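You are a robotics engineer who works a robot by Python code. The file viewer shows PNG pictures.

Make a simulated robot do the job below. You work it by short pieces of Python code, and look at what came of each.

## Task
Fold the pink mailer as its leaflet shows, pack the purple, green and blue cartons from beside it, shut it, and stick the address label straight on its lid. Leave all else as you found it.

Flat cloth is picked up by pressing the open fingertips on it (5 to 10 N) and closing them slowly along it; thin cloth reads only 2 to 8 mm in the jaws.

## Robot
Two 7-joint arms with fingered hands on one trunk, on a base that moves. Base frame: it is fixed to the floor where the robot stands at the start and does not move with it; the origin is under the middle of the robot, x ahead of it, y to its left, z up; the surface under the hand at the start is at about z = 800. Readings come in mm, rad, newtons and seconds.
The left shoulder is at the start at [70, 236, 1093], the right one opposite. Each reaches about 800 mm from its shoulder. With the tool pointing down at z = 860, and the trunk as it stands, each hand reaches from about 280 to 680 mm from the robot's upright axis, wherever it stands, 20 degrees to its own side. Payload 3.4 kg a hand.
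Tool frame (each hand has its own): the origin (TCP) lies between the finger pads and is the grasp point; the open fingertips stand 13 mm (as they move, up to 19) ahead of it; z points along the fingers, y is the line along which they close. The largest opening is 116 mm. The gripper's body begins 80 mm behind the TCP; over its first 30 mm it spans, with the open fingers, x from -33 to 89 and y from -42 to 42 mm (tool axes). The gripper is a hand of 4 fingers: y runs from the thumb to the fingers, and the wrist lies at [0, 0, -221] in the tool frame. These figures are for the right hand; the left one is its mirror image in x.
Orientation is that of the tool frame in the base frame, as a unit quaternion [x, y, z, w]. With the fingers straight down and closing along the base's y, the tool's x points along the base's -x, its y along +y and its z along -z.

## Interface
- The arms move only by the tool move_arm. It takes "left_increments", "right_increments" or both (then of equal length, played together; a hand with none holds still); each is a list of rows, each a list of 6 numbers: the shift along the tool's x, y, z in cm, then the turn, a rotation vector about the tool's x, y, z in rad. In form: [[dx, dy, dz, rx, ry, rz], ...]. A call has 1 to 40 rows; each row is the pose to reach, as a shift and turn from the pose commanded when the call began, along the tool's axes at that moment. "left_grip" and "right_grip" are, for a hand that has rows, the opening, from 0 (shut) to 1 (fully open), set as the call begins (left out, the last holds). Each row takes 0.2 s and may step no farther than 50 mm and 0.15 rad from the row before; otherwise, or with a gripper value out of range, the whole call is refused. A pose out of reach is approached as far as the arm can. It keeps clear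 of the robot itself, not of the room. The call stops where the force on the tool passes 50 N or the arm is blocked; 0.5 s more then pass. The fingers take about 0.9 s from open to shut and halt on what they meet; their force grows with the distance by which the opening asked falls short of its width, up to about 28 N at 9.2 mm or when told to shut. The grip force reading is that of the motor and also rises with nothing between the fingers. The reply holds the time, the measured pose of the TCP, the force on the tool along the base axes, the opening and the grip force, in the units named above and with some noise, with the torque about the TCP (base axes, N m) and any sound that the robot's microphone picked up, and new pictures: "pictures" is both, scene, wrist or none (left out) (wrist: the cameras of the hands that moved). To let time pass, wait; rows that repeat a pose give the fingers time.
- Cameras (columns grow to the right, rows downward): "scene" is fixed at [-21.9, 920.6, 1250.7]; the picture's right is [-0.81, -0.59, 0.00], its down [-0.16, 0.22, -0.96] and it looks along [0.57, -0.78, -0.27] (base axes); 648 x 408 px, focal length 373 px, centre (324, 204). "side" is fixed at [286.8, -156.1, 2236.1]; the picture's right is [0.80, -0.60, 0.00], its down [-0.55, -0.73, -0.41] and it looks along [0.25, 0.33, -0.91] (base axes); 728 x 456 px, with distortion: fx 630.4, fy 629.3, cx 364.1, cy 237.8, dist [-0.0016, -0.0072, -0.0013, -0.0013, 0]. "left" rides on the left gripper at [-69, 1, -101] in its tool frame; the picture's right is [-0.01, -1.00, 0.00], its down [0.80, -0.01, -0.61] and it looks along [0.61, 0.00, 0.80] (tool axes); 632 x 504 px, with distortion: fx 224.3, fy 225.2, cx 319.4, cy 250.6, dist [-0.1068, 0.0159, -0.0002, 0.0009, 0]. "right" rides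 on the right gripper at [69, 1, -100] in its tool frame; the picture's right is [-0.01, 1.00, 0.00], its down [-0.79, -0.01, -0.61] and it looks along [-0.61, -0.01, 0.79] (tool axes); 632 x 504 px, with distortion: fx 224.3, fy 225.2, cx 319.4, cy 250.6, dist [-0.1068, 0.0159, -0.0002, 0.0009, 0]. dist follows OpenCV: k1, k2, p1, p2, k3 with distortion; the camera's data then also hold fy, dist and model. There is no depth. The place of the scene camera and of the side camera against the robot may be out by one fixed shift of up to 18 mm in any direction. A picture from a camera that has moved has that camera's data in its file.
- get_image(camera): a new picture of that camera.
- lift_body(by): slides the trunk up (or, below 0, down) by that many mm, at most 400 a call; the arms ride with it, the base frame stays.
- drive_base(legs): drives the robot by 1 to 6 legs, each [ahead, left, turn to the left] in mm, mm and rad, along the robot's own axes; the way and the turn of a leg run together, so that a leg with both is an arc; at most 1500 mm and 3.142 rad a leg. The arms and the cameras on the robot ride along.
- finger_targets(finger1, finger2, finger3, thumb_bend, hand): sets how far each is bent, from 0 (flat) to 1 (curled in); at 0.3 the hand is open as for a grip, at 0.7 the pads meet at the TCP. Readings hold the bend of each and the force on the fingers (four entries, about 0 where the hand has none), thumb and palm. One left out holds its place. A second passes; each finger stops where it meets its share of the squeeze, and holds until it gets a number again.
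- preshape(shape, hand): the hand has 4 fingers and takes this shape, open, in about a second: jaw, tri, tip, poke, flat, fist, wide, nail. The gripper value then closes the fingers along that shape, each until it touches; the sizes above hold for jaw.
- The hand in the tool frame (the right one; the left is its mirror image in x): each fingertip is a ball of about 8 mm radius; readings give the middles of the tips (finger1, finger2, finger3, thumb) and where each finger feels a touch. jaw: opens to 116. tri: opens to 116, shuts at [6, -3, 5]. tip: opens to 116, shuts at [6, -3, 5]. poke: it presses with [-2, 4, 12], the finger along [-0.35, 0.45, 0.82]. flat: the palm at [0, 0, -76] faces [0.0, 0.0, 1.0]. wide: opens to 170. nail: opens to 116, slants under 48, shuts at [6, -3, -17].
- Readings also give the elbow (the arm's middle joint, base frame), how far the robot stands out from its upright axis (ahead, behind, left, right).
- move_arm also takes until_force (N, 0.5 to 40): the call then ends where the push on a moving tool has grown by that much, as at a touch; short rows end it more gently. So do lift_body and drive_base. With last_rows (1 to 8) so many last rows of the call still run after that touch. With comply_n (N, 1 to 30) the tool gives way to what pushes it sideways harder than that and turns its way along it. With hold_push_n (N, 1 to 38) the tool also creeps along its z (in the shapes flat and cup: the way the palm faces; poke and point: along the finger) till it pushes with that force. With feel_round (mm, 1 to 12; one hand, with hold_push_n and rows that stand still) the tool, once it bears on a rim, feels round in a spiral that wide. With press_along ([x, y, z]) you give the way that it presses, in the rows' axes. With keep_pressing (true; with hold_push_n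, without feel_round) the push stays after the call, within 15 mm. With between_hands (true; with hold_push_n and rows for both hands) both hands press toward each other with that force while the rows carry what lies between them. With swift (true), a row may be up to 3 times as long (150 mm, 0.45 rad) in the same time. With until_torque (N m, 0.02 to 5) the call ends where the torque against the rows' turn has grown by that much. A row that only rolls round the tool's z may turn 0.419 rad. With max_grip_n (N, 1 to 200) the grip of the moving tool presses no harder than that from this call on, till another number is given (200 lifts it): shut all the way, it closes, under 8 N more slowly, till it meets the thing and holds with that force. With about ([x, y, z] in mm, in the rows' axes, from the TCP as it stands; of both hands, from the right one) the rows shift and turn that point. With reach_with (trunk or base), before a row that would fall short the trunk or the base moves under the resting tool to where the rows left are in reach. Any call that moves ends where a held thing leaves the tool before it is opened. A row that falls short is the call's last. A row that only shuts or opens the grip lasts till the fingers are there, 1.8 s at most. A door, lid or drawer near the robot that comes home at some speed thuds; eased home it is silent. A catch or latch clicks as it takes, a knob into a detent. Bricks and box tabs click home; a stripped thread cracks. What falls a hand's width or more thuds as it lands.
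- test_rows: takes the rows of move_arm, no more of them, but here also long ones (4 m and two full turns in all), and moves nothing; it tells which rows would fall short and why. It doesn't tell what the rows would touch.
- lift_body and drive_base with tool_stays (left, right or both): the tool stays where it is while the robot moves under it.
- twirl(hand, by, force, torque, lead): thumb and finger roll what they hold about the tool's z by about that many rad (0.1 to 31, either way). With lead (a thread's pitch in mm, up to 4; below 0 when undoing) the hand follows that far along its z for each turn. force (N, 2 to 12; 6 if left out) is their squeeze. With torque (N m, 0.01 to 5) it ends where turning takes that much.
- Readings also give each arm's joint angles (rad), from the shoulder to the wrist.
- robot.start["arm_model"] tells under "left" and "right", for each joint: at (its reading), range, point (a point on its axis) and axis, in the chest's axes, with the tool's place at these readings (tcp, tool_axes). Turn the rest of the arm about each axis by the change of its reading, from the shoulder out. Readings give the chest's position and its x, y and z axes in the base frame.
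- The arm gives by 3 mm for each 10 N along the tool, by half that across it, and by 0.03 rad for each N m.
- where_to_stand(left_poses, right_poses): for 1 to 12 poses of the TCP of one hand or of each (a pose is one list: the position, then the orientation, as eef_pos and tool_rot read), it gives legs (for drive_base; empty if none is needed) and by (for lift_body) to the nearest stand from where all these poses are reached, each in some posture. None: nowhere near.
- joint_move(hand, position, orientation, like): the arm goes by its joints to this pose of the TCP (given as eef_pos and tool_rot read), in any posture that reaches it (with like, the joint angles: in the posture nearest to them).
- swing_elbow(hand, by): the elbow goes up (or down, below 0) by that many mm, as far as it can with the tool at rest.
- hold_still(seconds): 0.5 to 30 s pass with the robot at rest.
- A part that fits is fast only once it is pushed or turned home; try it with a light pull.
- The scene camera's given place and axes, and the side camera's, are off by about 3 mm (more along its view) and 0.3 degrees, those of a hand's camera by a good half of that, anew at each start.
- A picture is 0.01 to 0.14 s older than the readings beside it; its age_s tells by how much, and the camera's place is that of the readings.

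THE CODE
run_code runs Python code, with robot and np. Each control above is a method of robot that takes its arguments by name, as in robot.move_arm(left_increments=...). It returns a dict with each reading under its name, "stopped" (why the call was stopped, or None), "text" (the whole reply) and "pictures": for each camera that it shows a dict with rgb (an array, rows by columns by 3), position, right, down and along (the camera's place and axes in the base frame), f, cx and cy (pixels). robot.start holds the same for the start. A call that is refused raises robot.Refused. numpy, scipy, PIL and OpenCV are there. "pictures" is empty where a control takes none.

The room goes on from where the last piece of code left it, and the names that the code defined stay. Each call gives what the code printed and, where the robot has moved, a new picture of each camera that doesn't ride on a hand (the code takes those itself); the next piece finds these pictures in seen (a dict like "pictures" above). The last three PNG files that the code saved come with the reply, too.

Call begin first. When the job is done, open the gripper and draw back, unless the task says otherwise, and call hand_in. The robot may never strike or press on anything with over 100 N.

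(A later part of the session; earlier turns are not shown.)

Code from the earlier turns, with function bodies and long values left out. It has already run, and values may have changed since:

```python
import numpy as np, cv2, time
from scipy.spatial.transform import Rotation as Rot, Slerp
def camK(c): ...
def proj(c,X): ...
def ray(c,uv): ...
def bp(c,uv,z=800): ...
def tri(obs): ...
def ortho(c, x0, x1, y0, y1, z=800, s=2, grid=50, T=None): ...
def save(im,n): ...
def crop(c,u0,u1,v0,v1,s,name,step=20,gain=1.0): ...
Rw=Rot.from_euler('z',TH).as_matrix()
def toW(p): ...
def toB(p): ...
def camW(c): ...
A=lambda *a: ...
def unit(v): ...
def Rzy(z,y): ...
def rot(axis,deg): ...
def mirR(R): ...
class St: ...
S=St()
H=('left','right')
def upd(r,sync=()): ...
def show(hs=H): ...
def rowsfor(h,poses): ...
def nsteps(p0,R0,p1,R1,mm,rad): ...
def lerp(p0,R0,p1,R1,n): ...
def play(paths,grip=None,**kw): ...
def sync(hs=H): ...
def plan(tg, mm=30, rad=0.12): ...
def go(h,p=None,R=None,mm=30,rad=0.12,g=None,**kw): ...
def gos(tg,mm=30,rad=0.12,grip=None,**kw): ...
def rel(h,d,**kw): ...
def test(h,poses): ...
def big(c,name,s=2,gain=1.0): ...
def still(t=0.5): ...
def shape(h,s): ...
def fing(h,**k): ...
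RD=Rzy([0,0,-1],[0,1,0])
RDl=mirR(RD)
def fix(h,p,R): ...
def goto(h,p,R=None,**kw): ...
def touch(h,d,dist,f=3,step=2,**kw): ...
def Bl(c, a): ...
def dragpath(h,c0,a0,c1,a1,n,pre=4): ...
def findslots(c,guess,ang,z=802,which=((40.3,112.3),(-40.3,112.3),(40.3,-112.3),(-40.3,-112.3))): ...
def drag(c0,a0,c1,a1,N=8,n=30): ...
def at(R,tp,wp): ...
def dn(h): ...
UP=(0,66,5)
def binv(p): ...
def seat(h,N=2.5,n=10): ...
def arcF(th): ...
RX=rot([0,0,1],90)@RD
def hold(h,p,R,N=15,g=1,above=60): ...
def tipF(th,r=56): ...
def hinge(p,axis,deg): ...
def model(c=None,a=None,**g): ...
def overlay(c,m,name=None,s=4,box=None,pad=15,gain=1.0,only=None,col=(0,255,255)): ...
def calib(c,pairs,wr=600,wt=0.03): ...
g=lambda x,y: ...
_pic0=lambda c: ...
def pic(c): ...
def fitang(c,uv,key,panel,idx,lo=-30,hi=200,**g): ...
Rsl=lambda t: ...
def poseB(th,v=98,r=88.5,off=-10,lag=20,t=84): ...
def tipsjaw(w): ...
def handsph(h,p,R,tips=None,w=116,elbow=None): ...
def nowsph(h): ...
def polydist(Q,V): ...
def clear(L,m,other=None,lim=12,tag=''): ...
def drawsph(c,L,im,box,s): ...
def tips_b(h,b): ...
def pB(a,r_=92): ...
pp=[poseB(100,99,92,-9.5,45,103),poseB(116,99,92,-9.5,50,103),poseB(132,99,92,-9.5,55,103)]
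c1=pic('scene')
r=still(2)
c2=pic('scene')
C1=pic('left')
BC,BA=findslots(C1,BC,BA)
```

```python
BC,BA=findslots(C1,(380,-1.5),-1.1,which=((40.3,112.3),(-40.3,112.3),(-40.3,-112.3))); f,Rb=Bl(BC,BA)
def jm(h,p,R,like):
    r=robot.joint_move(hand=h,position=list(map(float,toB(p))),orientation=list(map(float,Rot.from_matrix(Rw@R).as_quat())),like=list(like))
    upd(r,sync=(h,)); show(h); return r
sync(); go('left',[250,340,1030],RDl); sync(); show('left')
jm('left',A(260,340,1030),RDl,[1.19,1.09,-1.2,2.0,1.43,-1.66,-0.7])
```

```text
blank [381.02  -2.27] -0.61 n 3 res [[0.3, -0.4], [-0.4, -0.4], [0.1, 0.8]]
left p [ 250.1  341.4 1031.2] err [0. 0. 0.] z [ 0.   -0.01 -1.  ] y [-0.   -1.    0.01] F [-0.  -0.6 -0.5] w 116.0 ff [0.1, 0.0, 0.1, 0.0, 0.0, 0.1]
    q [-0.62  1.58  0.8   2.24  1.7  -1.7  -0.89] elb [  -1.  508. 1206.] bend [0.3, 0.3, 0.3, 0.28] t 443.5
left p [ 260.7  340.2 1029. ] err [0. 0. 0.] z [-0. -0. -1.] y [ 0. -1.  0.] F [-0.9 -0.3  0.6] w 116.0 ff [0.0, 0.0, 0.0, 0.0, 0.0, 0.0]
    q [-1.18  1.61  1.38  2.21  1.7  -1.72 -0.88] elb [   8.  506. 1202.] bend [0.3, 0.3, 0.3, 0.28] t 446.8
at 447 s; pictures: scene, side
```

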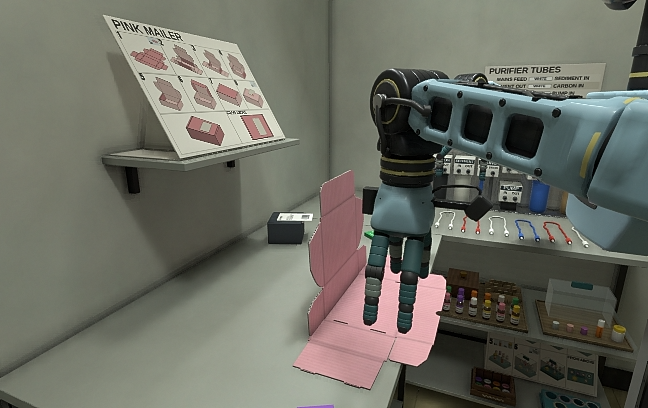

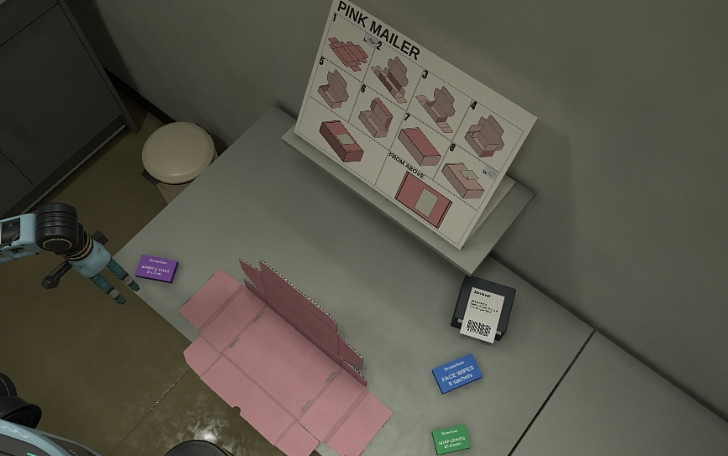

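```python
jm('left',A(325,260,1060),RDl,[1.45,1.1,-1.2,2.0,1.6,-1.8,-0.6])
```

```text
left p [ 325.8  259.7 1060.9] err [0. 0. 0.] z [-0. -0. -1.] y [-0. -1.  0.] F [-0.9  0.4  0.3] w 116.0 ff [0.0, 0.1, 0.0, 0.0, 0.1, 0.1]
    q [ 1.43  1.09 -1.12  1.98  1.64 -1.89 -0.68] elb [ 118.  467. 1182.] bend [0.3, 0.3, 0.3, 0.28] t 450.8
at 451 s; pictures: scene, side
```

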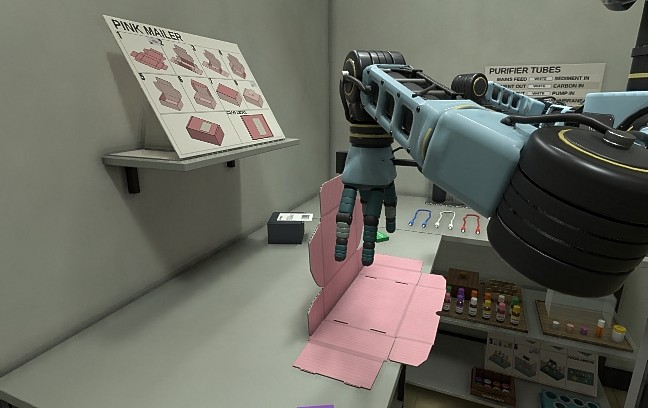

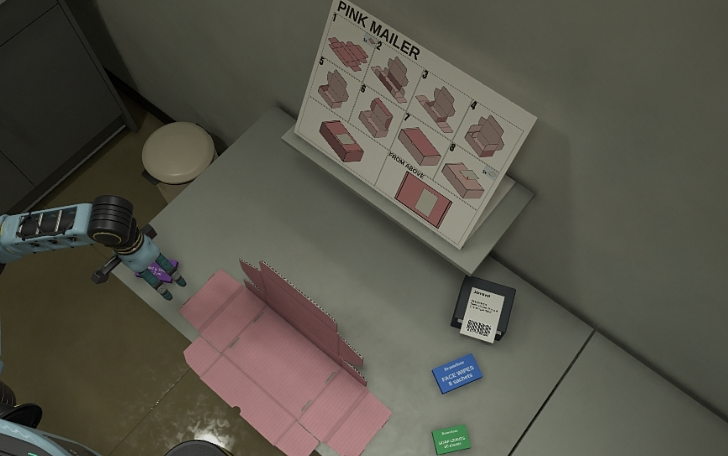

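```python
gos({'left':[(f(-30,150,950),RDl),(f(-10,48,900),Rb@RDl)],'right':[(A(300,-250,980),RX),(A(330,-230,950),RX)]},grip={'right':1}); sync()
hold('left',f(2,48,818),Rb@RDl,N=27,above=30)
clear(nowsph('left'),model(B=88,F=128),lim=25)
h='right'; Rf3=Rb@rot([0,1,0],-82)@RX
wp=[(A(330,-170,890),Rb@rot([0,1,0],-40)@RX),(at(Rf3,UP,f(-150,-90,835)),Rf3),(at(Rf3,UP,f(-175,-70,820)),Rf3),(at(Rf3,UP,f(-175,-70,778)),Rf3),(at(Rf3,UP,f(-134,-70,778)),Rf3)]
r=test(h,wp+[(at(Rf3,UP,tipF(a)),Rf3) for a in (30,60,90,125)])
clear(handsph(h,at(Rf3,UP,tipF(128)),Rf3),model(B=88,F=128),nowsph('left'),lim=20)
if 'every row' in r['text']:
    gos({h:wp[:3]}); sync(h); gos({h:wp[3:]},mm=15); fix(h,*wp[-1]); show(h); print([binv(t).round(1) for t in S.tips[h][:2]])
    big(pic('right'),'a.png')
```

```text
left p [383.2  46.6 812.2] err [0. 0. 0.] z [ 0.   -0.01 -1.  ] y [-0.01 -1.    0.01] F [-3.8  4.6 26.5] w 114.5 ff [5.9, 7.1, 6.8, 0.0, 6.9, 0.1]
    q [ 1.15  0.33 -1.49  1.39  1.19 -1.44 -0.51] elb [ 215.  296. 1083.] bend [0.3, 0.29, 0.29, 0.31] t 458.8
 tip3/base:-2 tip2/base:-2 tip1/base:-2 tip2/sl:-2 tip3/sl:-2 tip0/base:-1 tip3/table:-0 tip2/table:-0 tip1/table:-0 tip0/table:1 prox3/F:2 prox0/F:2
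every row is in reach
right fingertips at the last pose, as now bent (base frame): [[307.0, 129.0, 852.0], [298.0, 166.0, 851.0], [316.0, 171.0, 983.0], [324.0, 133.0, 983.0]]
 tip1/F:0 tip0/F:0 mid1/F:6 mid0/F:6 tip0/eFr:19
right p [247.9 -71.6 846.5] err [-2.6 -0.7  2.4] z [ 0.99 -0.01 -0.14] y [-0.14 -0.01 -0.99] F [-0.1  0.5 -0.1] w 115.9 ff [0.0, 0.1, 0.0, 0.1, 0.0, 0.1]
    q [ 0.35  0.58 -1.74  2.   -1.15 -1.65 -1.38] elb [  51. -362.  960.] bend [0.29, 0.29, 0.3, 0.3] t 465.5
[array([-136.7,  -90.8,  780.5]), array([-135.6,  -52.3,  780.2])]
at 465 s; pictures: scene, side, a.png
```

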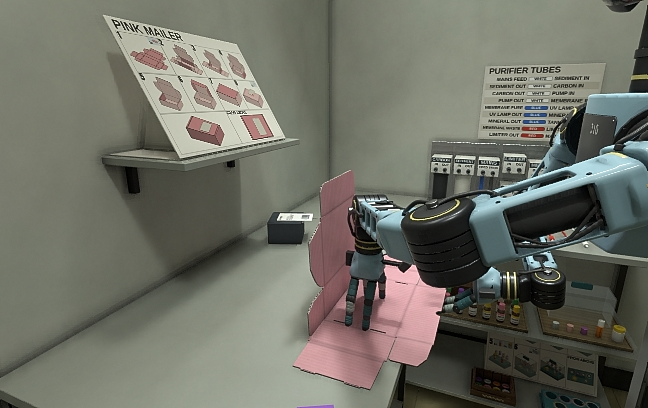

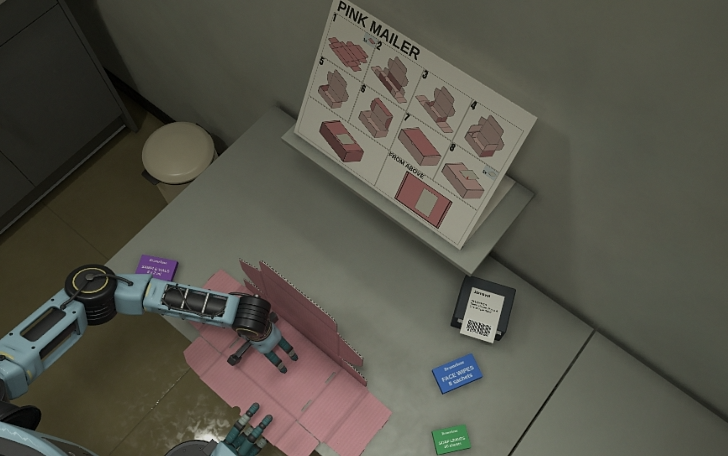

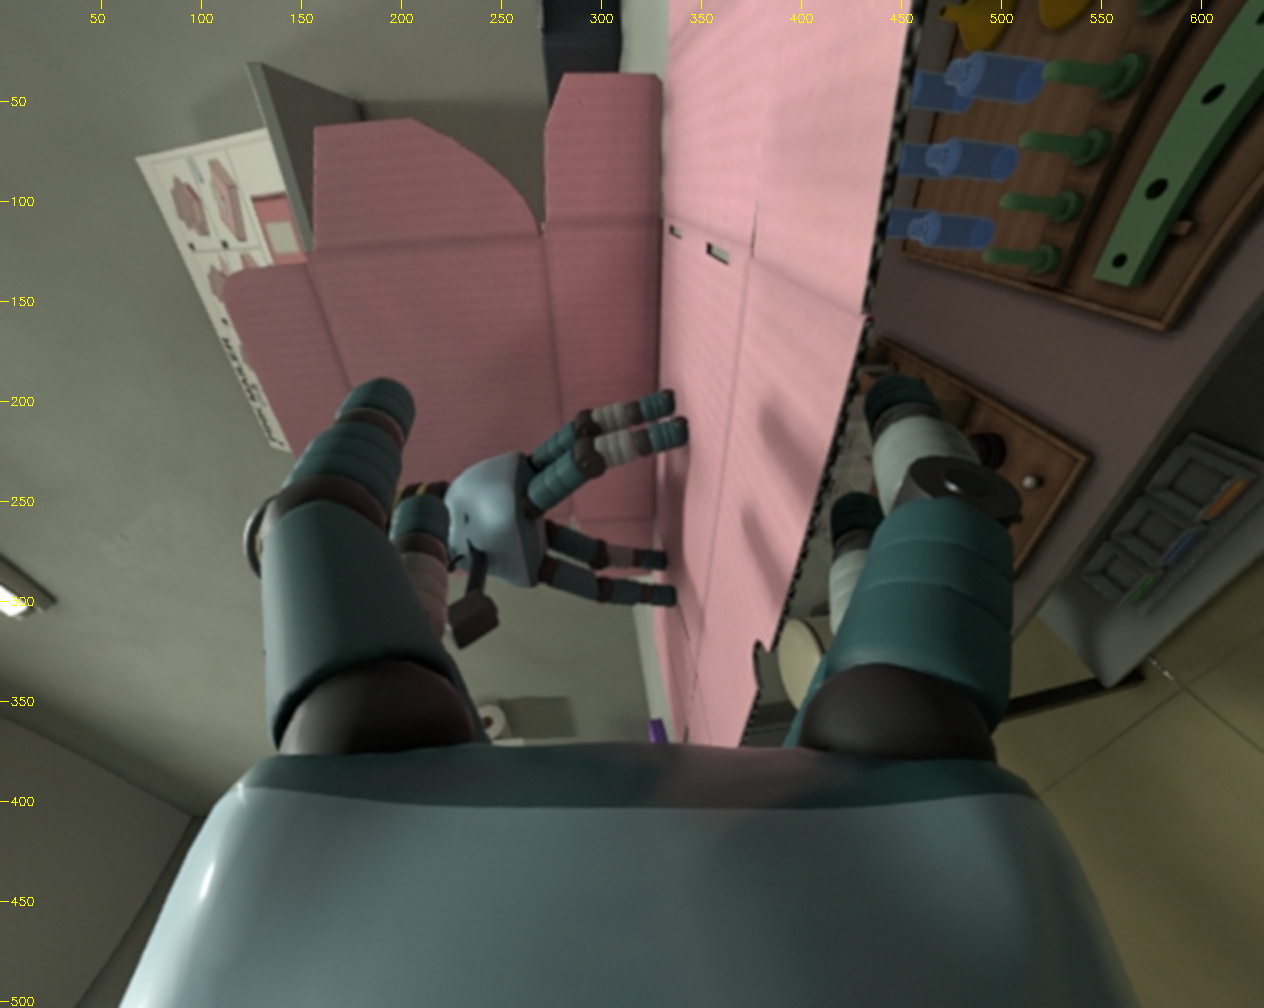

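```python
prev=0; rel(h,[0,0,8],mm=3)
for th in (30,60,90,110,124):
    r=play({h:[(at(Rf3,UP,tipF(a)),Rf3) for a in np.linspace(prev,th,7)[1:]]+[(at(Rf3,UP,tipF(th)),Rf3)]*3}); prev=th
    print(th,S.F[h],r['right_finger forces'],binv(S.tips[h][0]).round(1))
still(1); c1=pic('scene')
gos({h:[(at(Rf3,UP,tipF(a)),Rf3) for a in (110,95,80,70)]},mm=5); still(1); c2=pic('scene')
bx=(340,470,240,380); on=['F','eFl','eFr','base']
save(np.hstack([overlay(c1,model(F=120),None,5,bx,only=on),overlay(c2,model(F=90),None,5,bx,only=on)]),'a.png')
```

```text
30 [-1.03 -0.88 -3.8 ] [2.4, 1.8, 0.0, 0.0, 0.1, 0.0] [-131.9  -90.   822.8]
60 [-2.42 -0.24 -4.8 ] [2.5, 2.3, 0.0, 0.1, 0.1, 0.0] [-115.5  -90.8  844.6]
90 [-3.17 -0.37 -2.2 ] [1.6, 1.9, 0.0, 0.0, 0.0, 0.0] [-87.8 -87.9 861. ]
110 [-3.18  0.46  1.2 ] [0.9, 2.5, 0.0, 0.1, 0.0, 0.0] [-69.9 -86.6 859.2]
124 [-3.97 -1.1   2.  ] [0.1, 3.8, 0.1, 0.0, 0.0, 0.0] [-56.  -86.9 854.8]
at 483 s; pictures: scene, side, a.png
```

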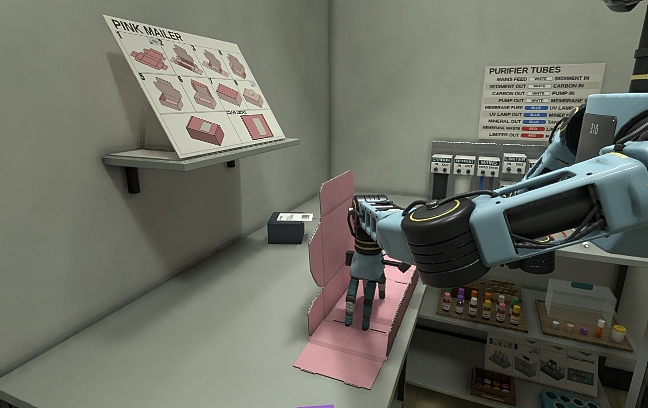

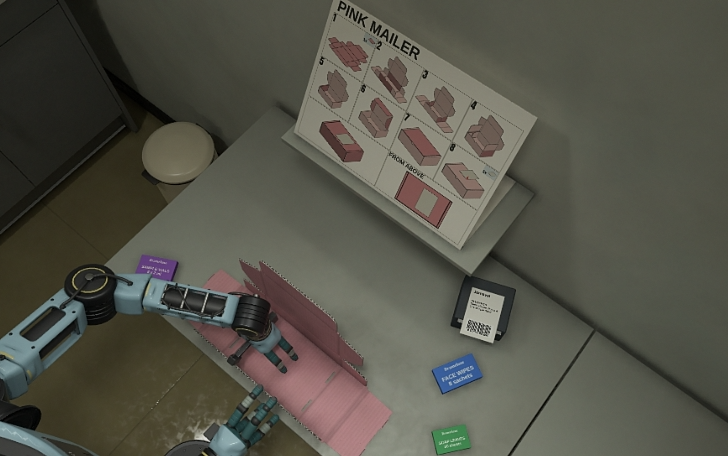

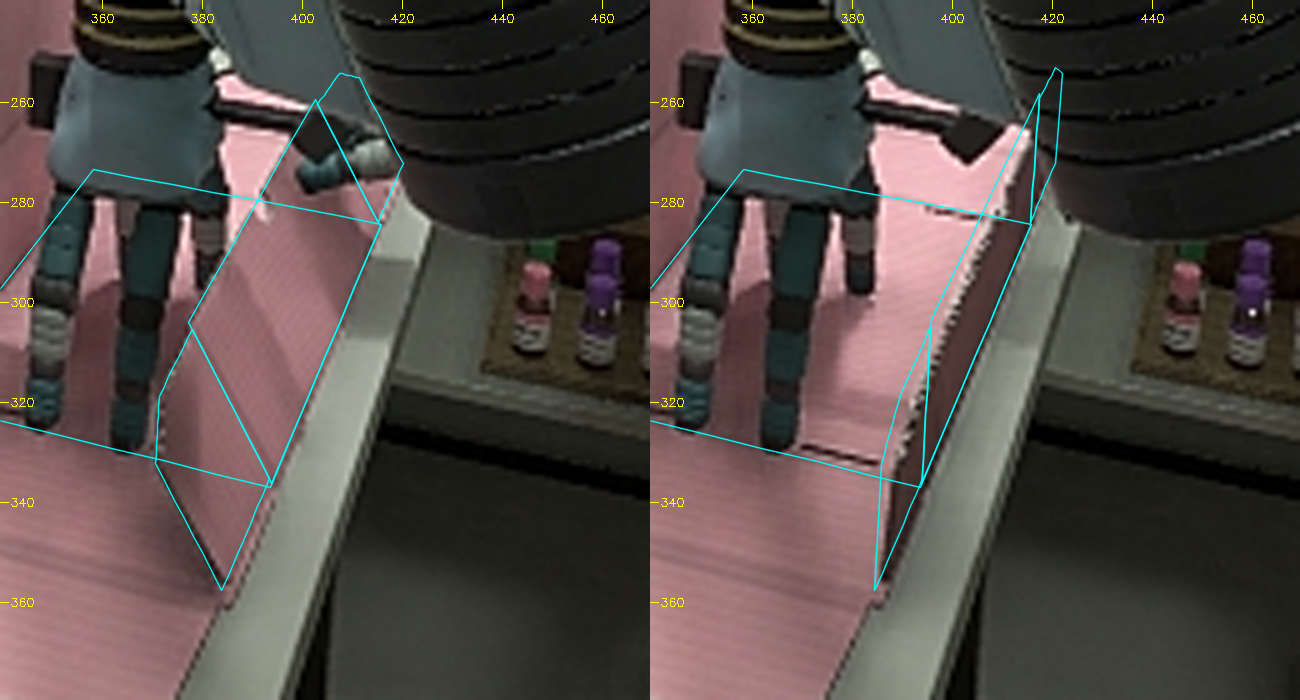

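```python
gos({h:[(at(Rf3,UP,tipF(a)),Rf3) for a in (85,100,115,124,131)]},mm=4); r=still(1.5); print(S.F[h],r['right_finger forces'],r['left_finger forces']); c1=pic('scene')
gos({h:[(at(Rf3,UP,tipF(a)),Rf3) for a in (115,100,85,70)]},mm=4); still(1); c2=pic('scene')
save(np.hstack([overlay(c1,model(F=127),None,5,bx,only=on),overlay(c2,model(F=90),None,5,bx,only=on)]),'a.png')
overlay(pic('right'),model(F=90,B=88),'b.png',2,(0,632,0,504))
```

```text
[-4.3  -2.05  1.7 ] [0.1, 4.0, 0.0, 0.0, 0.0, 0.1] [5.8, 6.5, 7.4, 0.0, 6.8, 0.0]
at 493 s; pictures: scene, side, a.png, b.png
```

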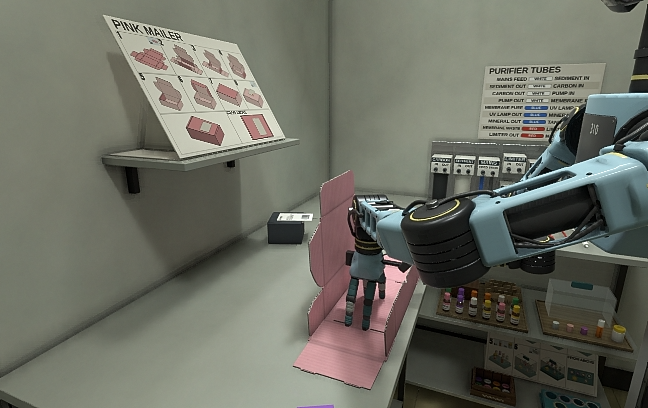

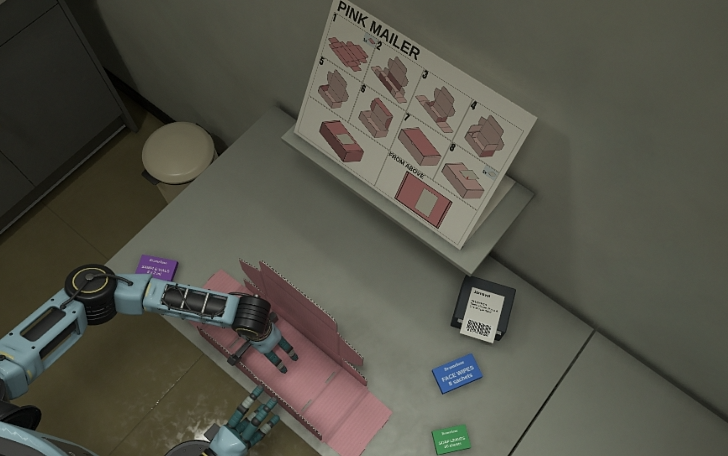

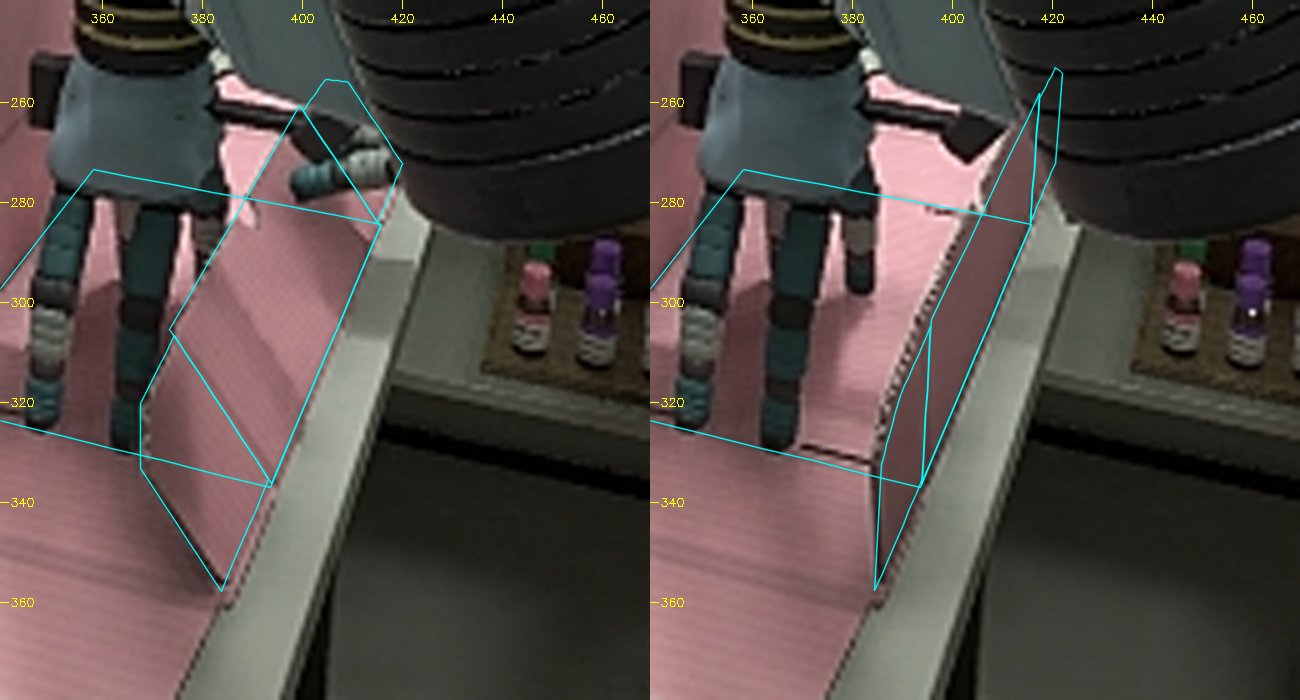

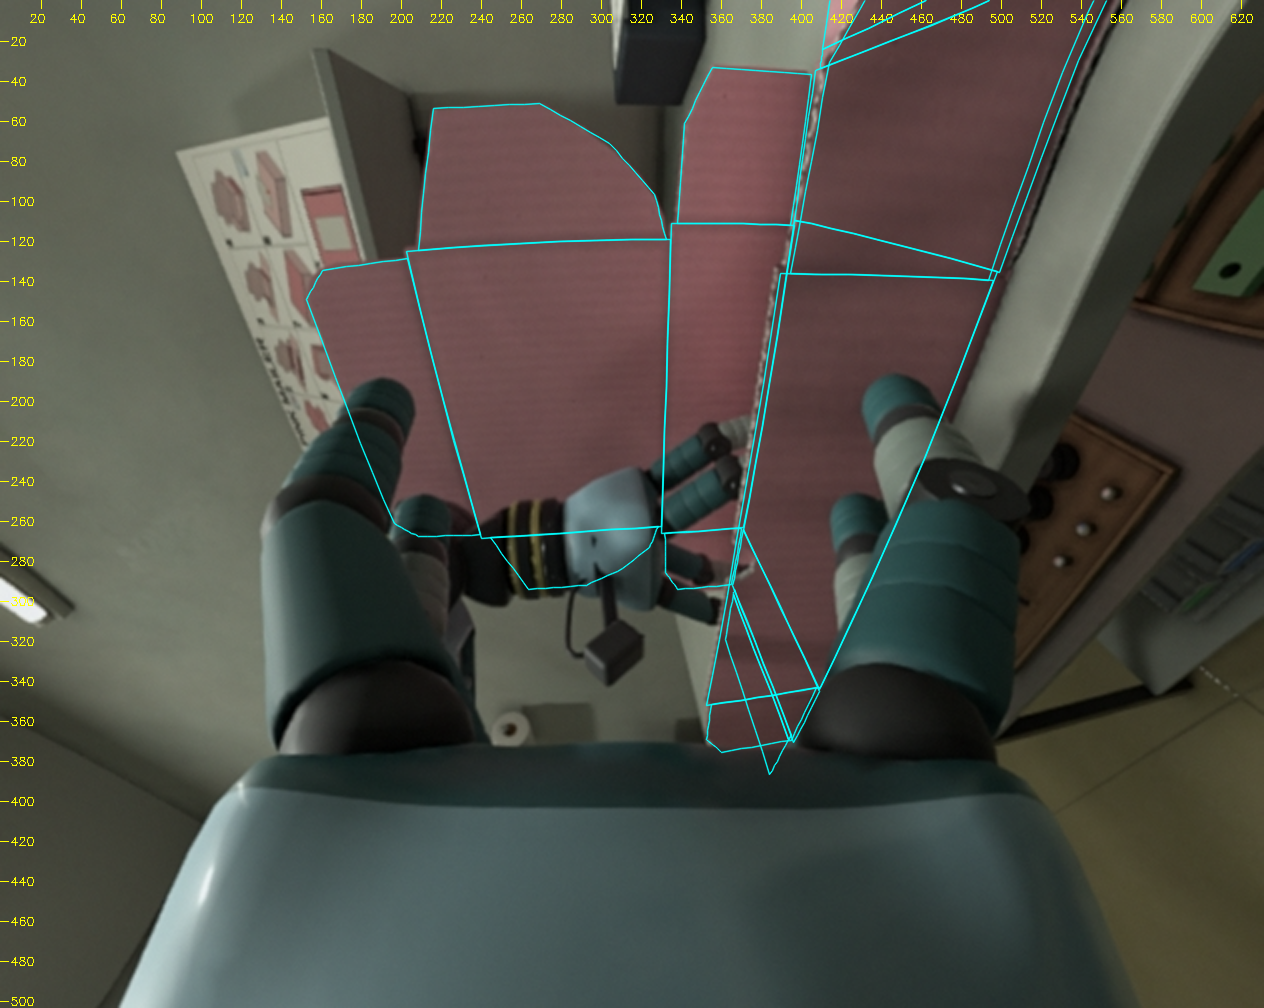

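```python
ST=dict(F=93,B=88)
def Rear(h,t=65):
    R=Rzy([0,np.sin(np.radians(t)),-np.cos(np.radians(t))],[1,0,0])
    return Rb@(R if h=='right' else mirR(R))
def bendfor(y): return float(np.interp(-y,[-93,-81,-67,-41.8,-23,-11.8],[0,0.15,0.3,0.49,0.62,0.69]))
def earpose(h,phi,d=50,zl=24,t=65):
    s=1 if h=='left' else -1; p=np.radians(phi)
    hw=76.4-d*np.sin(p)+9*np.cos(p); v=115.3+d*np.cos(p)+9*np.sin(p)
    b=bendfor(hw); tips=tips_b(h,[b]*4); R=Rear(h,t)
    low=A(19*s,0,tips[0][2]); up=A(-19*s,0,tips[0][2])
    lead=abs((R@(up-low))@Rb[:,1])*np.clip(np.sin(p),0,1)
    return at(R,low,f(0,s*(v+lead),800+zl)),R,b,tips
h='right'
for phi,d in ((0,62),(20,58),(40,52),(60,48),(90,46),(110,46),(126,46)):
    p,R,b,tips=earpose(h,phi,d); L=handsph(h,p,R,tips)
    clear(L,model(**ST,eFr=phi,eBr=phi),nowsph('left'),lim=8,tag=f'{phi} b{b:.2f}')
wp=[(at(Rf3,UP,f(-130,-130,900)),Rf3),(A(300,-280,950),Rb@rot([0,0,1],-45)@rot([1,0,0],45)@RD@rot([0,0,1],0)),(f(0,-250,900),Rear(h))]
wp2=[(at(Rf3,UP,f(-130,-130,900)),Rf3),(A(330,-250,960),RX),(A(340,-260,960),RD),(f(0,-260,930),Rear(h,30)),(f(0,-250,860),Rear(h))]
r=test(h,wp2+[earpose(h,0,62)[:2],earpose(h,126,46)[:2]])
```

```text
0 b0.09 mid0/eBr:-8 mid1/eBr:-7 mid2/eFr:-5 mid3/eFr:-4 tip0/eBr:-3 tip1/eBr:-1 tip2/eFr:1 tip3/eFr:3
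20 b0.31 tip0/eBr:-7 mid0/eBr:-6 tip3/eFr:-2 mid3/eFr:-1 tip1/eBr:-0 mid1/eBr:1 tip2/eFr:2 mid2/eFr:3
40 b0.43 tip0/eBr:-7 mid0/eBr:-3 tip3/eFr:-3 mid3/eFr:1 tip1/eBr:4 tip2/eFr:6
60 b0.51 tip0/eBr:-4 tip3/eFr:-2 mid0/eBr:1 mid3/eFr:4
90 b0.57 tip3/eFr:-0 tip0/eBr:-0 mid3/eFr:5 mid0/eBr:5
110 b0.57 tip3/eFr:-1 tip0/eBr:1 mid3/eFr:2 mid0/eBr:4
126 b0.54 tip3/eFr:-3 mid3/eFr:-0 tip0/eBr:0 mid0/eBr:3
right hand would fall short: row 1, 2, 3, 4, 5, 6, 7 (row 1: joint 4 at its end (1 is at the shoulder); short by 6.0 mm and 0.0 rad; another posture of the arm reaches the last pose; with reach_with the robot looks for a place from which the rows are in reach)
right fingertips at the last pose, as now bent (base frame): [[420.0, 150.0, 861.0], [425.0, 134.0, 827.0], [295.0, 105.0, 826.0], [292.0, 121.0, 861.0]]
at 493 s; pictures: scene, side
```

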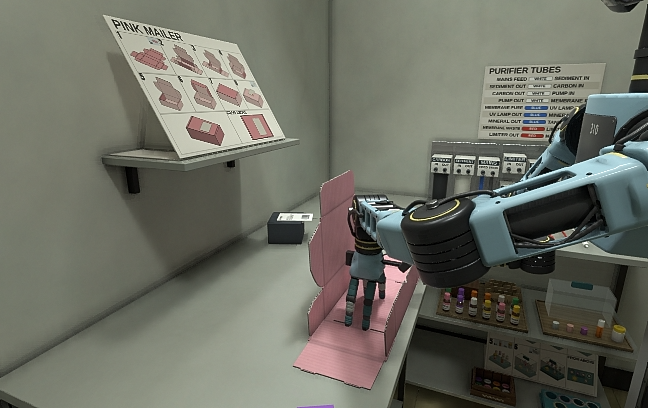

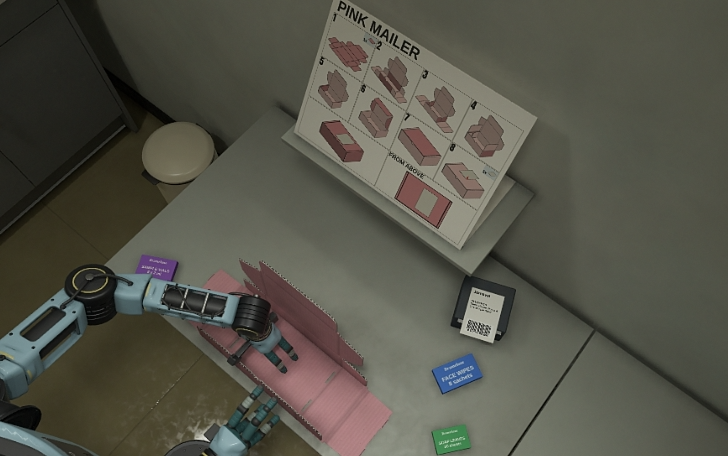

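```python
h='right'
def earP(h,v,t=72,zl=23,tz=5):
    s=1 if h=='left' else -1; R=Rear(h,t)
    return at(R,A(19*s,0,tz),f(0,s*v,800+zl)),R
wp2=[(at(Rf3,UP,f(-115,-270,850)),Rf3),(A(360,-290,900),Rb@rot([0,1,0],-35)@RX),(A(350,-290,910),RX),(A(360,-290,910),RD),(f(0,-270,890),Rear(h,35)),earP(h,225,zl=30)]
r=test(h,wp2+[earP(h,178),earP(h,105)])
if 'every row' in r['text']:
    gos({h:wp2},mm=25); sync(h); r=fing(h,finger1=0,finger2=0,finger3=0,thumb_bend=0); r=fing(h,finger1=0,finger2=0,finger3=0,thumb_bend=0)
    goto(h,*earP(h,200,tz=-11),mm=8); show(h); print([binv(t).round(1) for t in S.tips[h]])
    overlay(pic(h),model(**ST),'a.png',2,(0,632,0,504))
```

```text
right hand would fall short: row 2, 5, 6 (row 2: joint 4 at its end (1 is at the shoulder); short by 71.0 mm and 0.611 rad; another posture of the arm reaches the last pose; with reach_with the robot looks for a place from which the rows are in reach)
right fingertips at the last pose, as now bent (base frame): [[420.0, 150.0, 861.0], [424.0, 138.0, 826.0], [294.0, 109.0, 825.0], [292.0, 121.0, 861.0]]
at 493 s; pictures: scene, side
```

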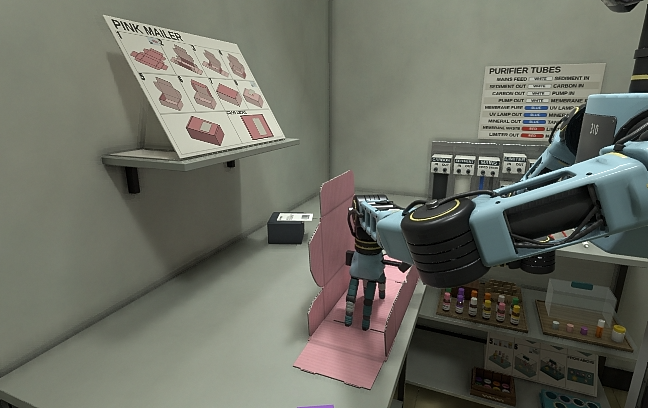

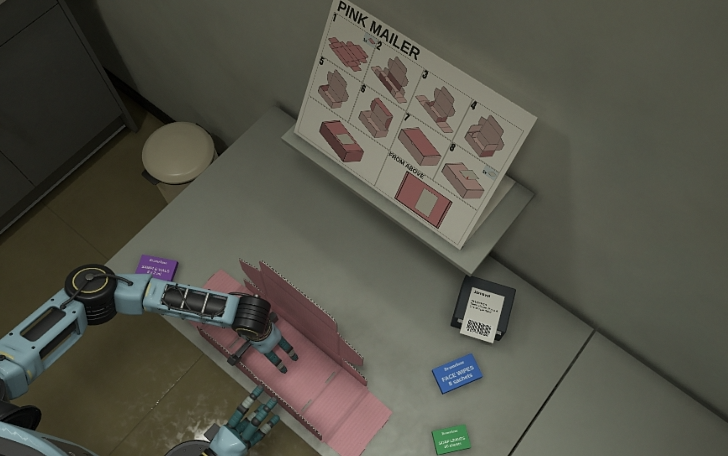

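```python
wp2=[(at(Rf3,UP,f(-110,-85,888)),Rf3),(at(Rf3,UP,f(-40,-110,892)),Rf3),(A(365,-170,945),Rb@rot([0,1,0],-40)@RX),(A(350,-220,930),RX),(A(360,-280,910),RD),(f(0,-270,890),Rear(h,35)),earP(h,225,zl=30)]
r=test(h,wp2+[earP(h,178),earP(h,105)])
def chk(h,wps,m,other=None,tips=None,lim=8,mm=20):
    pl=plan({h:wps},mm,0.12)[h]; best={}
    import io,contextlib
    for i,(p,R) in enumerate(pl):
        with contextlib.redirect_stdout(io.StringIO()):
            res=clear(handsph(h,p,R,S.r[h+'_fingertips'] if tips is None else tips),m,other,lim)
        for k,v in res.items():
            if v<best.get(k,(99,0))[0]: best[k]=(v,i)
    print('chk n=%d:'%len(pl),' '.join('%s:%.0f@%d'%(k,v[0],v[1]) for k,v in sorted(best.items(),key=lambda x:x[1])[:10])); return min([v[0] for v in best.values()]+[99])
chk(h,wp2,model(**ST),nowsph('left'),lim=15)
```

```text
right hand would fall short: row 6, 7 (row 6: joint 3, 5 at its end (1 is at the shoulder); short by 6.0 mm and 1.344 rad; another posture of the arm reaches the last pose; with reach_with the robot looks for a place from which the rows are in reach)
right fingertips at the last pose, as now bent (base frame): [[420.0, 150.0, 861.0], [424.0, 138.0, 826.0], [294.0, 109.0, 825.0], [292.0, 121.0, 861.0]]
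chk n=54: tip0/F:7@4 tip1/F:7@4 tip0/eFr:10@4 mid0/F:10@4 mid1/F:11@4 mid0/eFr:13@4
at 493 s; pictures: scene, side
```

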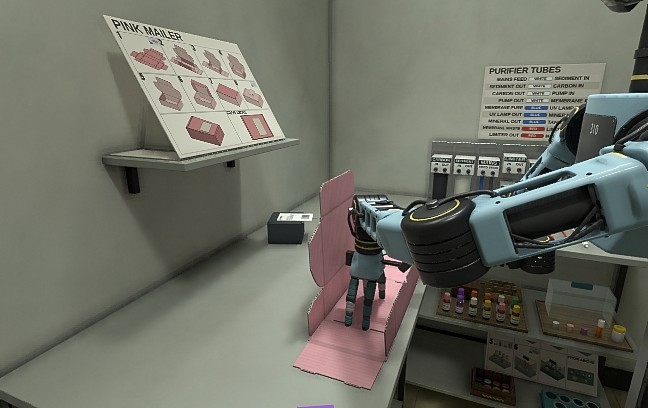

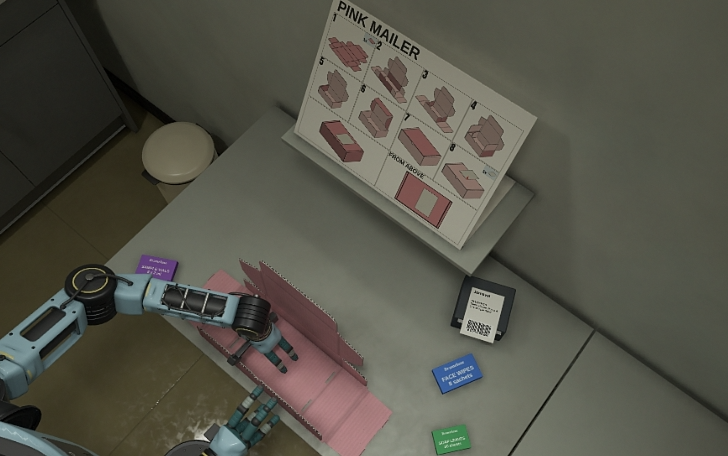

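```python
AM=robot.start['arm_model']
def chestW():
    return toW(S.r['chest position']), Rw.T@np.array(S.r['chest axes']).T
def fk(h,q,ch=None,full=False):
    m=AM[h]; cp,cR=chestW() if ch is None else ch
    T=np.eye(4); pts=[];axs=[]
    for i in range(7):
        a=A(*m['axis'][i]); p=A(*m['point'][i]); pts.append(cp+cR@(T[:3,:3]@p+T[:3,3])); axs.append(cR@T[:3,:3]@a)
        Ti=np.eye(4); Ti[:3,:3]=Rot.from_rotvec(unit(a)*(q[i]-m['at'][i])).as_matrix(); Ti[:3,3]=p-Ti[:3,:3]@p; T=T@Ti
    p=cp+cR@(T[:3,:3]@A(*m['tcp'])+T[:3,3]); R=cR@T[:3,:3]@np.array(m['tool_axes']).T
    return (p,R,np.array(pts),np.array(axs)) if full else (p,R)
for h in H:
    p,R,pts,axs=fk(h,S.r[h+'_joint angles'],full=True); print(p-S.p[h],np.degrees(Rot.from_matrix(R.T@S.R[h]).magnitude()),pts[3]-toW(S.r[h+'_elbow']))
def ik(h,p,R,q0,ch=None,ez=None,it=60):
    lim=np.array(AM[h]['range']); q=np.array(q0,float); ch=chestW() if ch is None else ch
    for _ in range(it):
        pp,RR,pts,axs=fk(h,q,ch,True)
        e=np.r_[(p-pp)/300,Rot.from_matrix(R@RR.T).as_rotvec()]
        J=np.vstack([np.cross(axs,pp-pts).T/300,axs.T])
        if ez is not None:
            Je=np.zeros(7); Je[:3]=np.cross(axs[:3],pts[3]-pts[:3])[:,2]/300
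            J=np.vstack([J,Je]); e=np.r_[e,(ez-pts[3][2])/300]
        if np.linalg.norm(e)<1e-3: break
        dq=J.T@np.linalg.solve(J@J.T+1e-3*np.eye(len(e)),e); dq*=min(1,0.4/np.abs(dq).max()); q=np.clip(q+dq,lim[:,0],lim[:,1])
    return q,np.linalg.norm(e),pts[3]
def sols(h,p,R,ch=None,ezs=None,seeds=None):
    ch=chestW() if ch is None else ch
    seeds=seeds or [[1.0,0.8,-1.4,1.5,2.2,-1.2,0],[1.0,0.8,-1.4,1.5,-1.0,1.2,0],[0.5,0.6,-1.8,1.9,-1,-1.6,-1.3],[1.0,0.8,-1.4,1.5,1.3,-1.4,-2],[1.0,0.8,-1.4,1.5,1.3,-1.4,2]]
    for ez in (ezs or [ch[0][2]+d for d in (-220,-150,-80,-10,60)]):
        seen_=[]
        for s in seeds:
            q,e,el=ik(h,p,R,s,ch,ez)
            if e<3e-3 and not any(np.abs(q-x).max()<0.05 for x in seen_):
                seen_.append(q); lim=np.array(AM[h]['range']); print(' ez',int(ez),q.round(2),'elb',el.round(0),'margin %.2f'%np.minimum(q-lim[:,0],lim[:,1]-q).min())
h='right'
for w in (earP(h,225),earP(h,105)):
    print('pose'); sols(h,*w)
```

```text
[-1.88 -1.16  1.12] 0.2489620124749561 [-2.06  0.33 -0.22]
[-2.72 -0.05 -1.58] 0.22160514996204572 [-3.98 -2.04 -1.26]
pose
 ez 969 [ 0.4   0.4   0.08  1.    1.55 -1.79 -0.18] elb [  91. -345.  969.] margin 0.22
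 ez 1039 [ 0.64  0.84 -0.92  1.    2.43 -1.4  -0.36] elb [ 100. -425. 1039.] margin 0.43
pose
 ez 969 [ 0.37  0.49 -0.41  1.24  1.86 -1.35 -0.05] elb [  81. -356.  969.] margin 0.66
 ez 1039 [ 0.73  0.79 -1.18  1.24  2.52 -1.05 -0.28] elb [ 118. -411. 1039.] margin 0.35
at 493 s; pictures: none, as the robot has not moved
```

```python
gos({h:wp2[:5]},mm=25); sync(h); show(h)
upd(robot.swing_elbow(hand=h,by=-110),sync=(h,)); show(h)
r=test(h,wp2[5:]+[earP(h,178),earP(h,105)])
```

```text
right p [ 357.  -278.6  913.7] err [0. 0. 0.] z [ 0.01 -0.   -1.  ] y [-0.  1. -0.] F [-0.3 -0.1  0.4] w 115.3 ff [0.0, 0.0, 0.1, 0.1, 0.0, 0.0]
    q [ 0.77  0.94 -0.75  1.86  1.17 -1.8  -0.89] elb [ 110. -444. 1078.] bend [0.3, 0.3, 0.3, 0.3] t 500.5
right p [ 356.5 -281.   914.4] err [0. 0. 0.] z [ 0. -0. -1.] y [-0.  1. -0.] F [ 0.6 -0.2  0.6] w 115.3 ff [0.0, 0.0, 0.0, 0.1, 0.0, 0.0]
    q [ 0.55  0.72 -0.42  1.86  0.92 -2.   -1.02] elb [ 103. -407. 1024.] bend [0.3, 0.3, 0.3, 0.3] t 501.6
every row is in reach
right fingertips at the last pose, as now bent (base frame): [[423.0, 152.0, 857.0], [427.0, 140.0, 821.0], [297.0, 111.0, 821.0], [295.0, 123.0, 857.0]]
at 502 s; pictures: scene, side
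```

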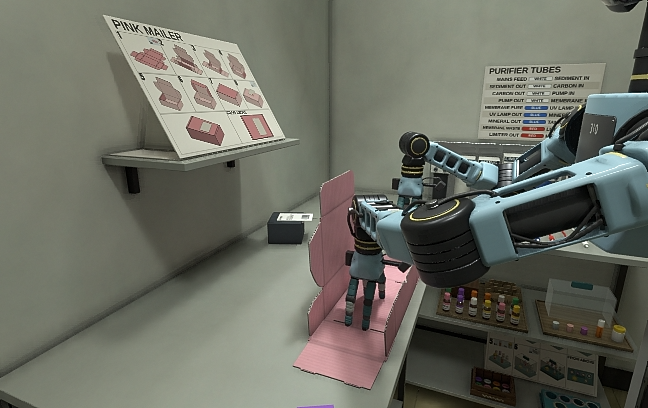

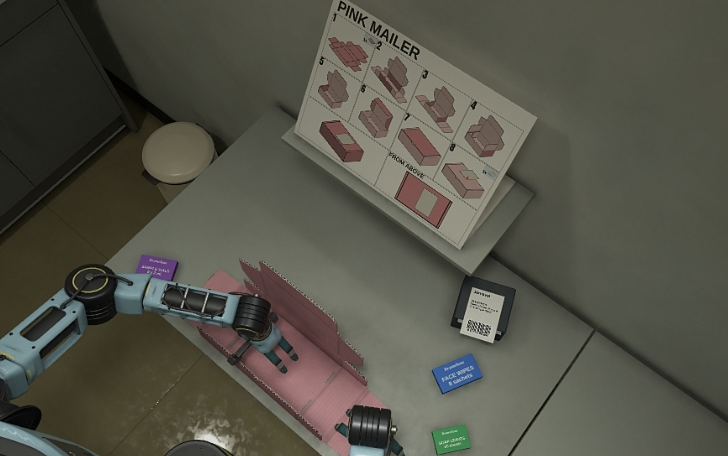

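```python
gos({h:wp2[5:]},mm=20); sync(h); r=fing(h,finger1=0,finger2=0,finger3=0,thumb_bend=0); r=fing(h,finger1=0,finger2=0,finger3=0,thumb_bend=0)
goto(h,*earP(h,205,tz=-11),mm=8); show(h); print([binv(t).round(1) for t in S.tips[h]])
overlay(pic(h),model(**ST),'a.png',2,(0,632,0,504))
```

```text
right p [ 378.7 -190.   837.5] err [-0.3  0.9 -0.2] z [ 0.02  0.95 -0.31] y [ 1.   -0.02  0.  ] F [-0.4  0.4  0.1] w 168.1 ff [0.1, 0.0, 0.1, 0.0, 0.0, 0.0]
    q [ 0.36  0.56 -0.28  1.12  1.88 -1.52 -0.16] elb [  77. -374.  978.] bend [0.01, 0.0, 0.01, 0.01] t 510.2
[array([  91.6, -192.7,  858.9]), array([  92.5, -205.5,  824. ]), array([ -92.9, -203.2,  823.1]), array([ -92.9, -192.6,  859.3])]
at 510 s; pictures: scene, side, a.png
```

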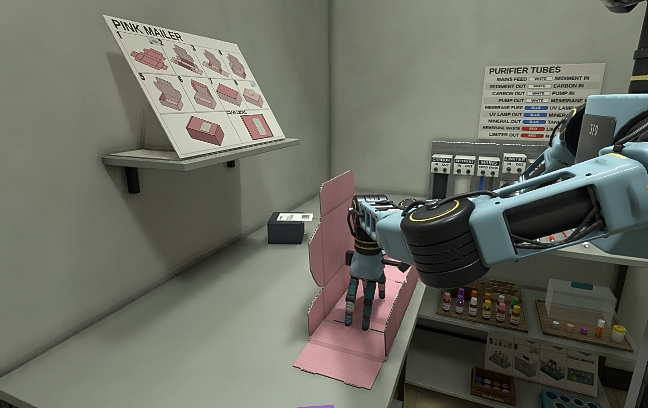

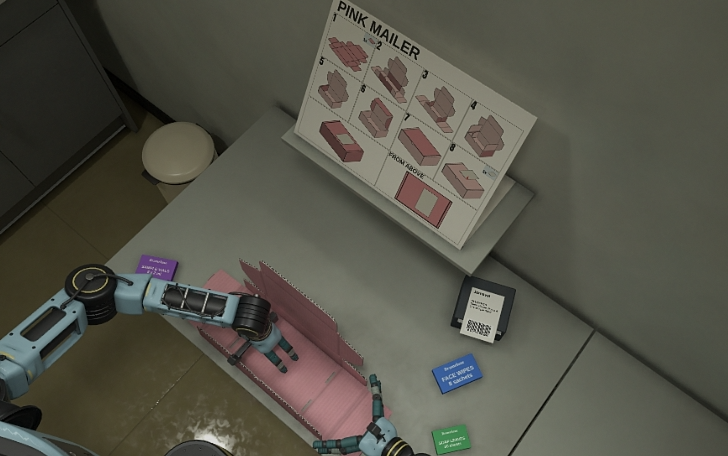

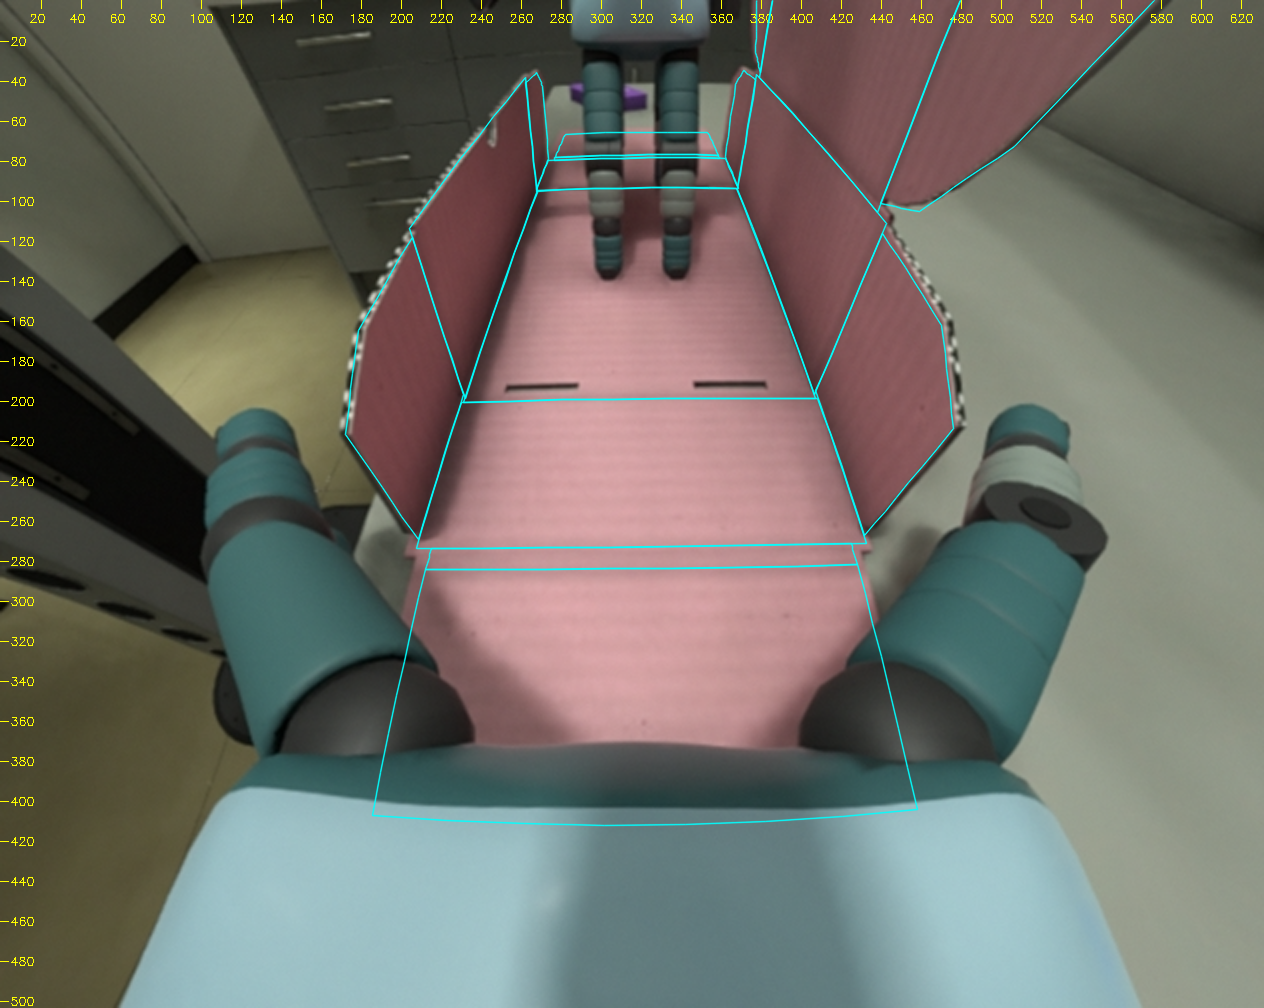

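```python
def earstep(h,v,bl,bu,ims=None):
    go(h,*earP(h,v),mm=3)
    r=fing(h,finger1=bu,finger2=bl,finger3=bl,thumb_bend=bu)
    print(v,[binv(t).round(0).tolist() for t in S.tips[h]],r[h+'_finger forces'],S.F[h])
    if ims is not None: ims.append(crop(pic(h),90,550,60,380,1.5,None,step=0))
def grid(ims,name,n=2):
    ims=list(ims)
    while len(ims)%n: ims.append(ims[0]*0)
    save(np.vstack([np.hstack(ims[i:i+n]) for i in range(0,len(ims),n)]),name)
ims=[]
earstep(h,163,0.16,0.0)
earstep(h,163,0.30,0.08,ims)
earstep(h,163,0.43,0.22,ims)
earstep(h,154,0.52,0.36,ims)
earstep(h,145,0.56,0.45,ims)
grid(ims,'a.png')
```

```text
163 [[93.0, -168.0, 866.0], [76.0, -168.0, 826.0], [-80.0, -169.0, 826.0], [-93.0, -167.0, 866.0]] [0.1, 0.7, 0.8, 0.0, 0.0, 0.0] [ 0.67 -1.91 -0.3 ]
163 [[84.0, -162.0, 864.0], [73.0, -168.0, 825.0], [-76.0, -165.0, 826.0], [-87.0, -160.0, 864.0]] [0.0, 0.8, 0.8, 0.0, 0.1, 0.0] [-0.43 -0.51 -1.1 ]
163 [[73.0, -155.0, 862.0], [71.0, -166.0, 825.0], [-73.0, -165.0, 825.0], [-74.0, -154.0, 862.0]] [0.0, 0.8, 0.7, 0.0, 0.1, 0.0] [-0.3   0.89  0.2 ]
154 [[60.0, -141.0, 860.0], [64.0, -154.0, 825.0], [-71.0, -154.0, 824.0], [-55.0, -142.0, 859.0]] [2.3, 0.0, 0.0, 0.1, 7.8, 0.0] [-6.1  -1.83  2.9 ]
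145 [[56.0, -134.0, 863.0], [54.0, -143.0, 826.0], [-67.0, -145.0, 826.0], [-48.0, -133.0, 861.0]] [2.0, 6.1, 1.5, 0.0, 11.9, 0.0] [-7.38 -4.19  6.9 ]
at 522 s; pictures: scene, side, a.png
```

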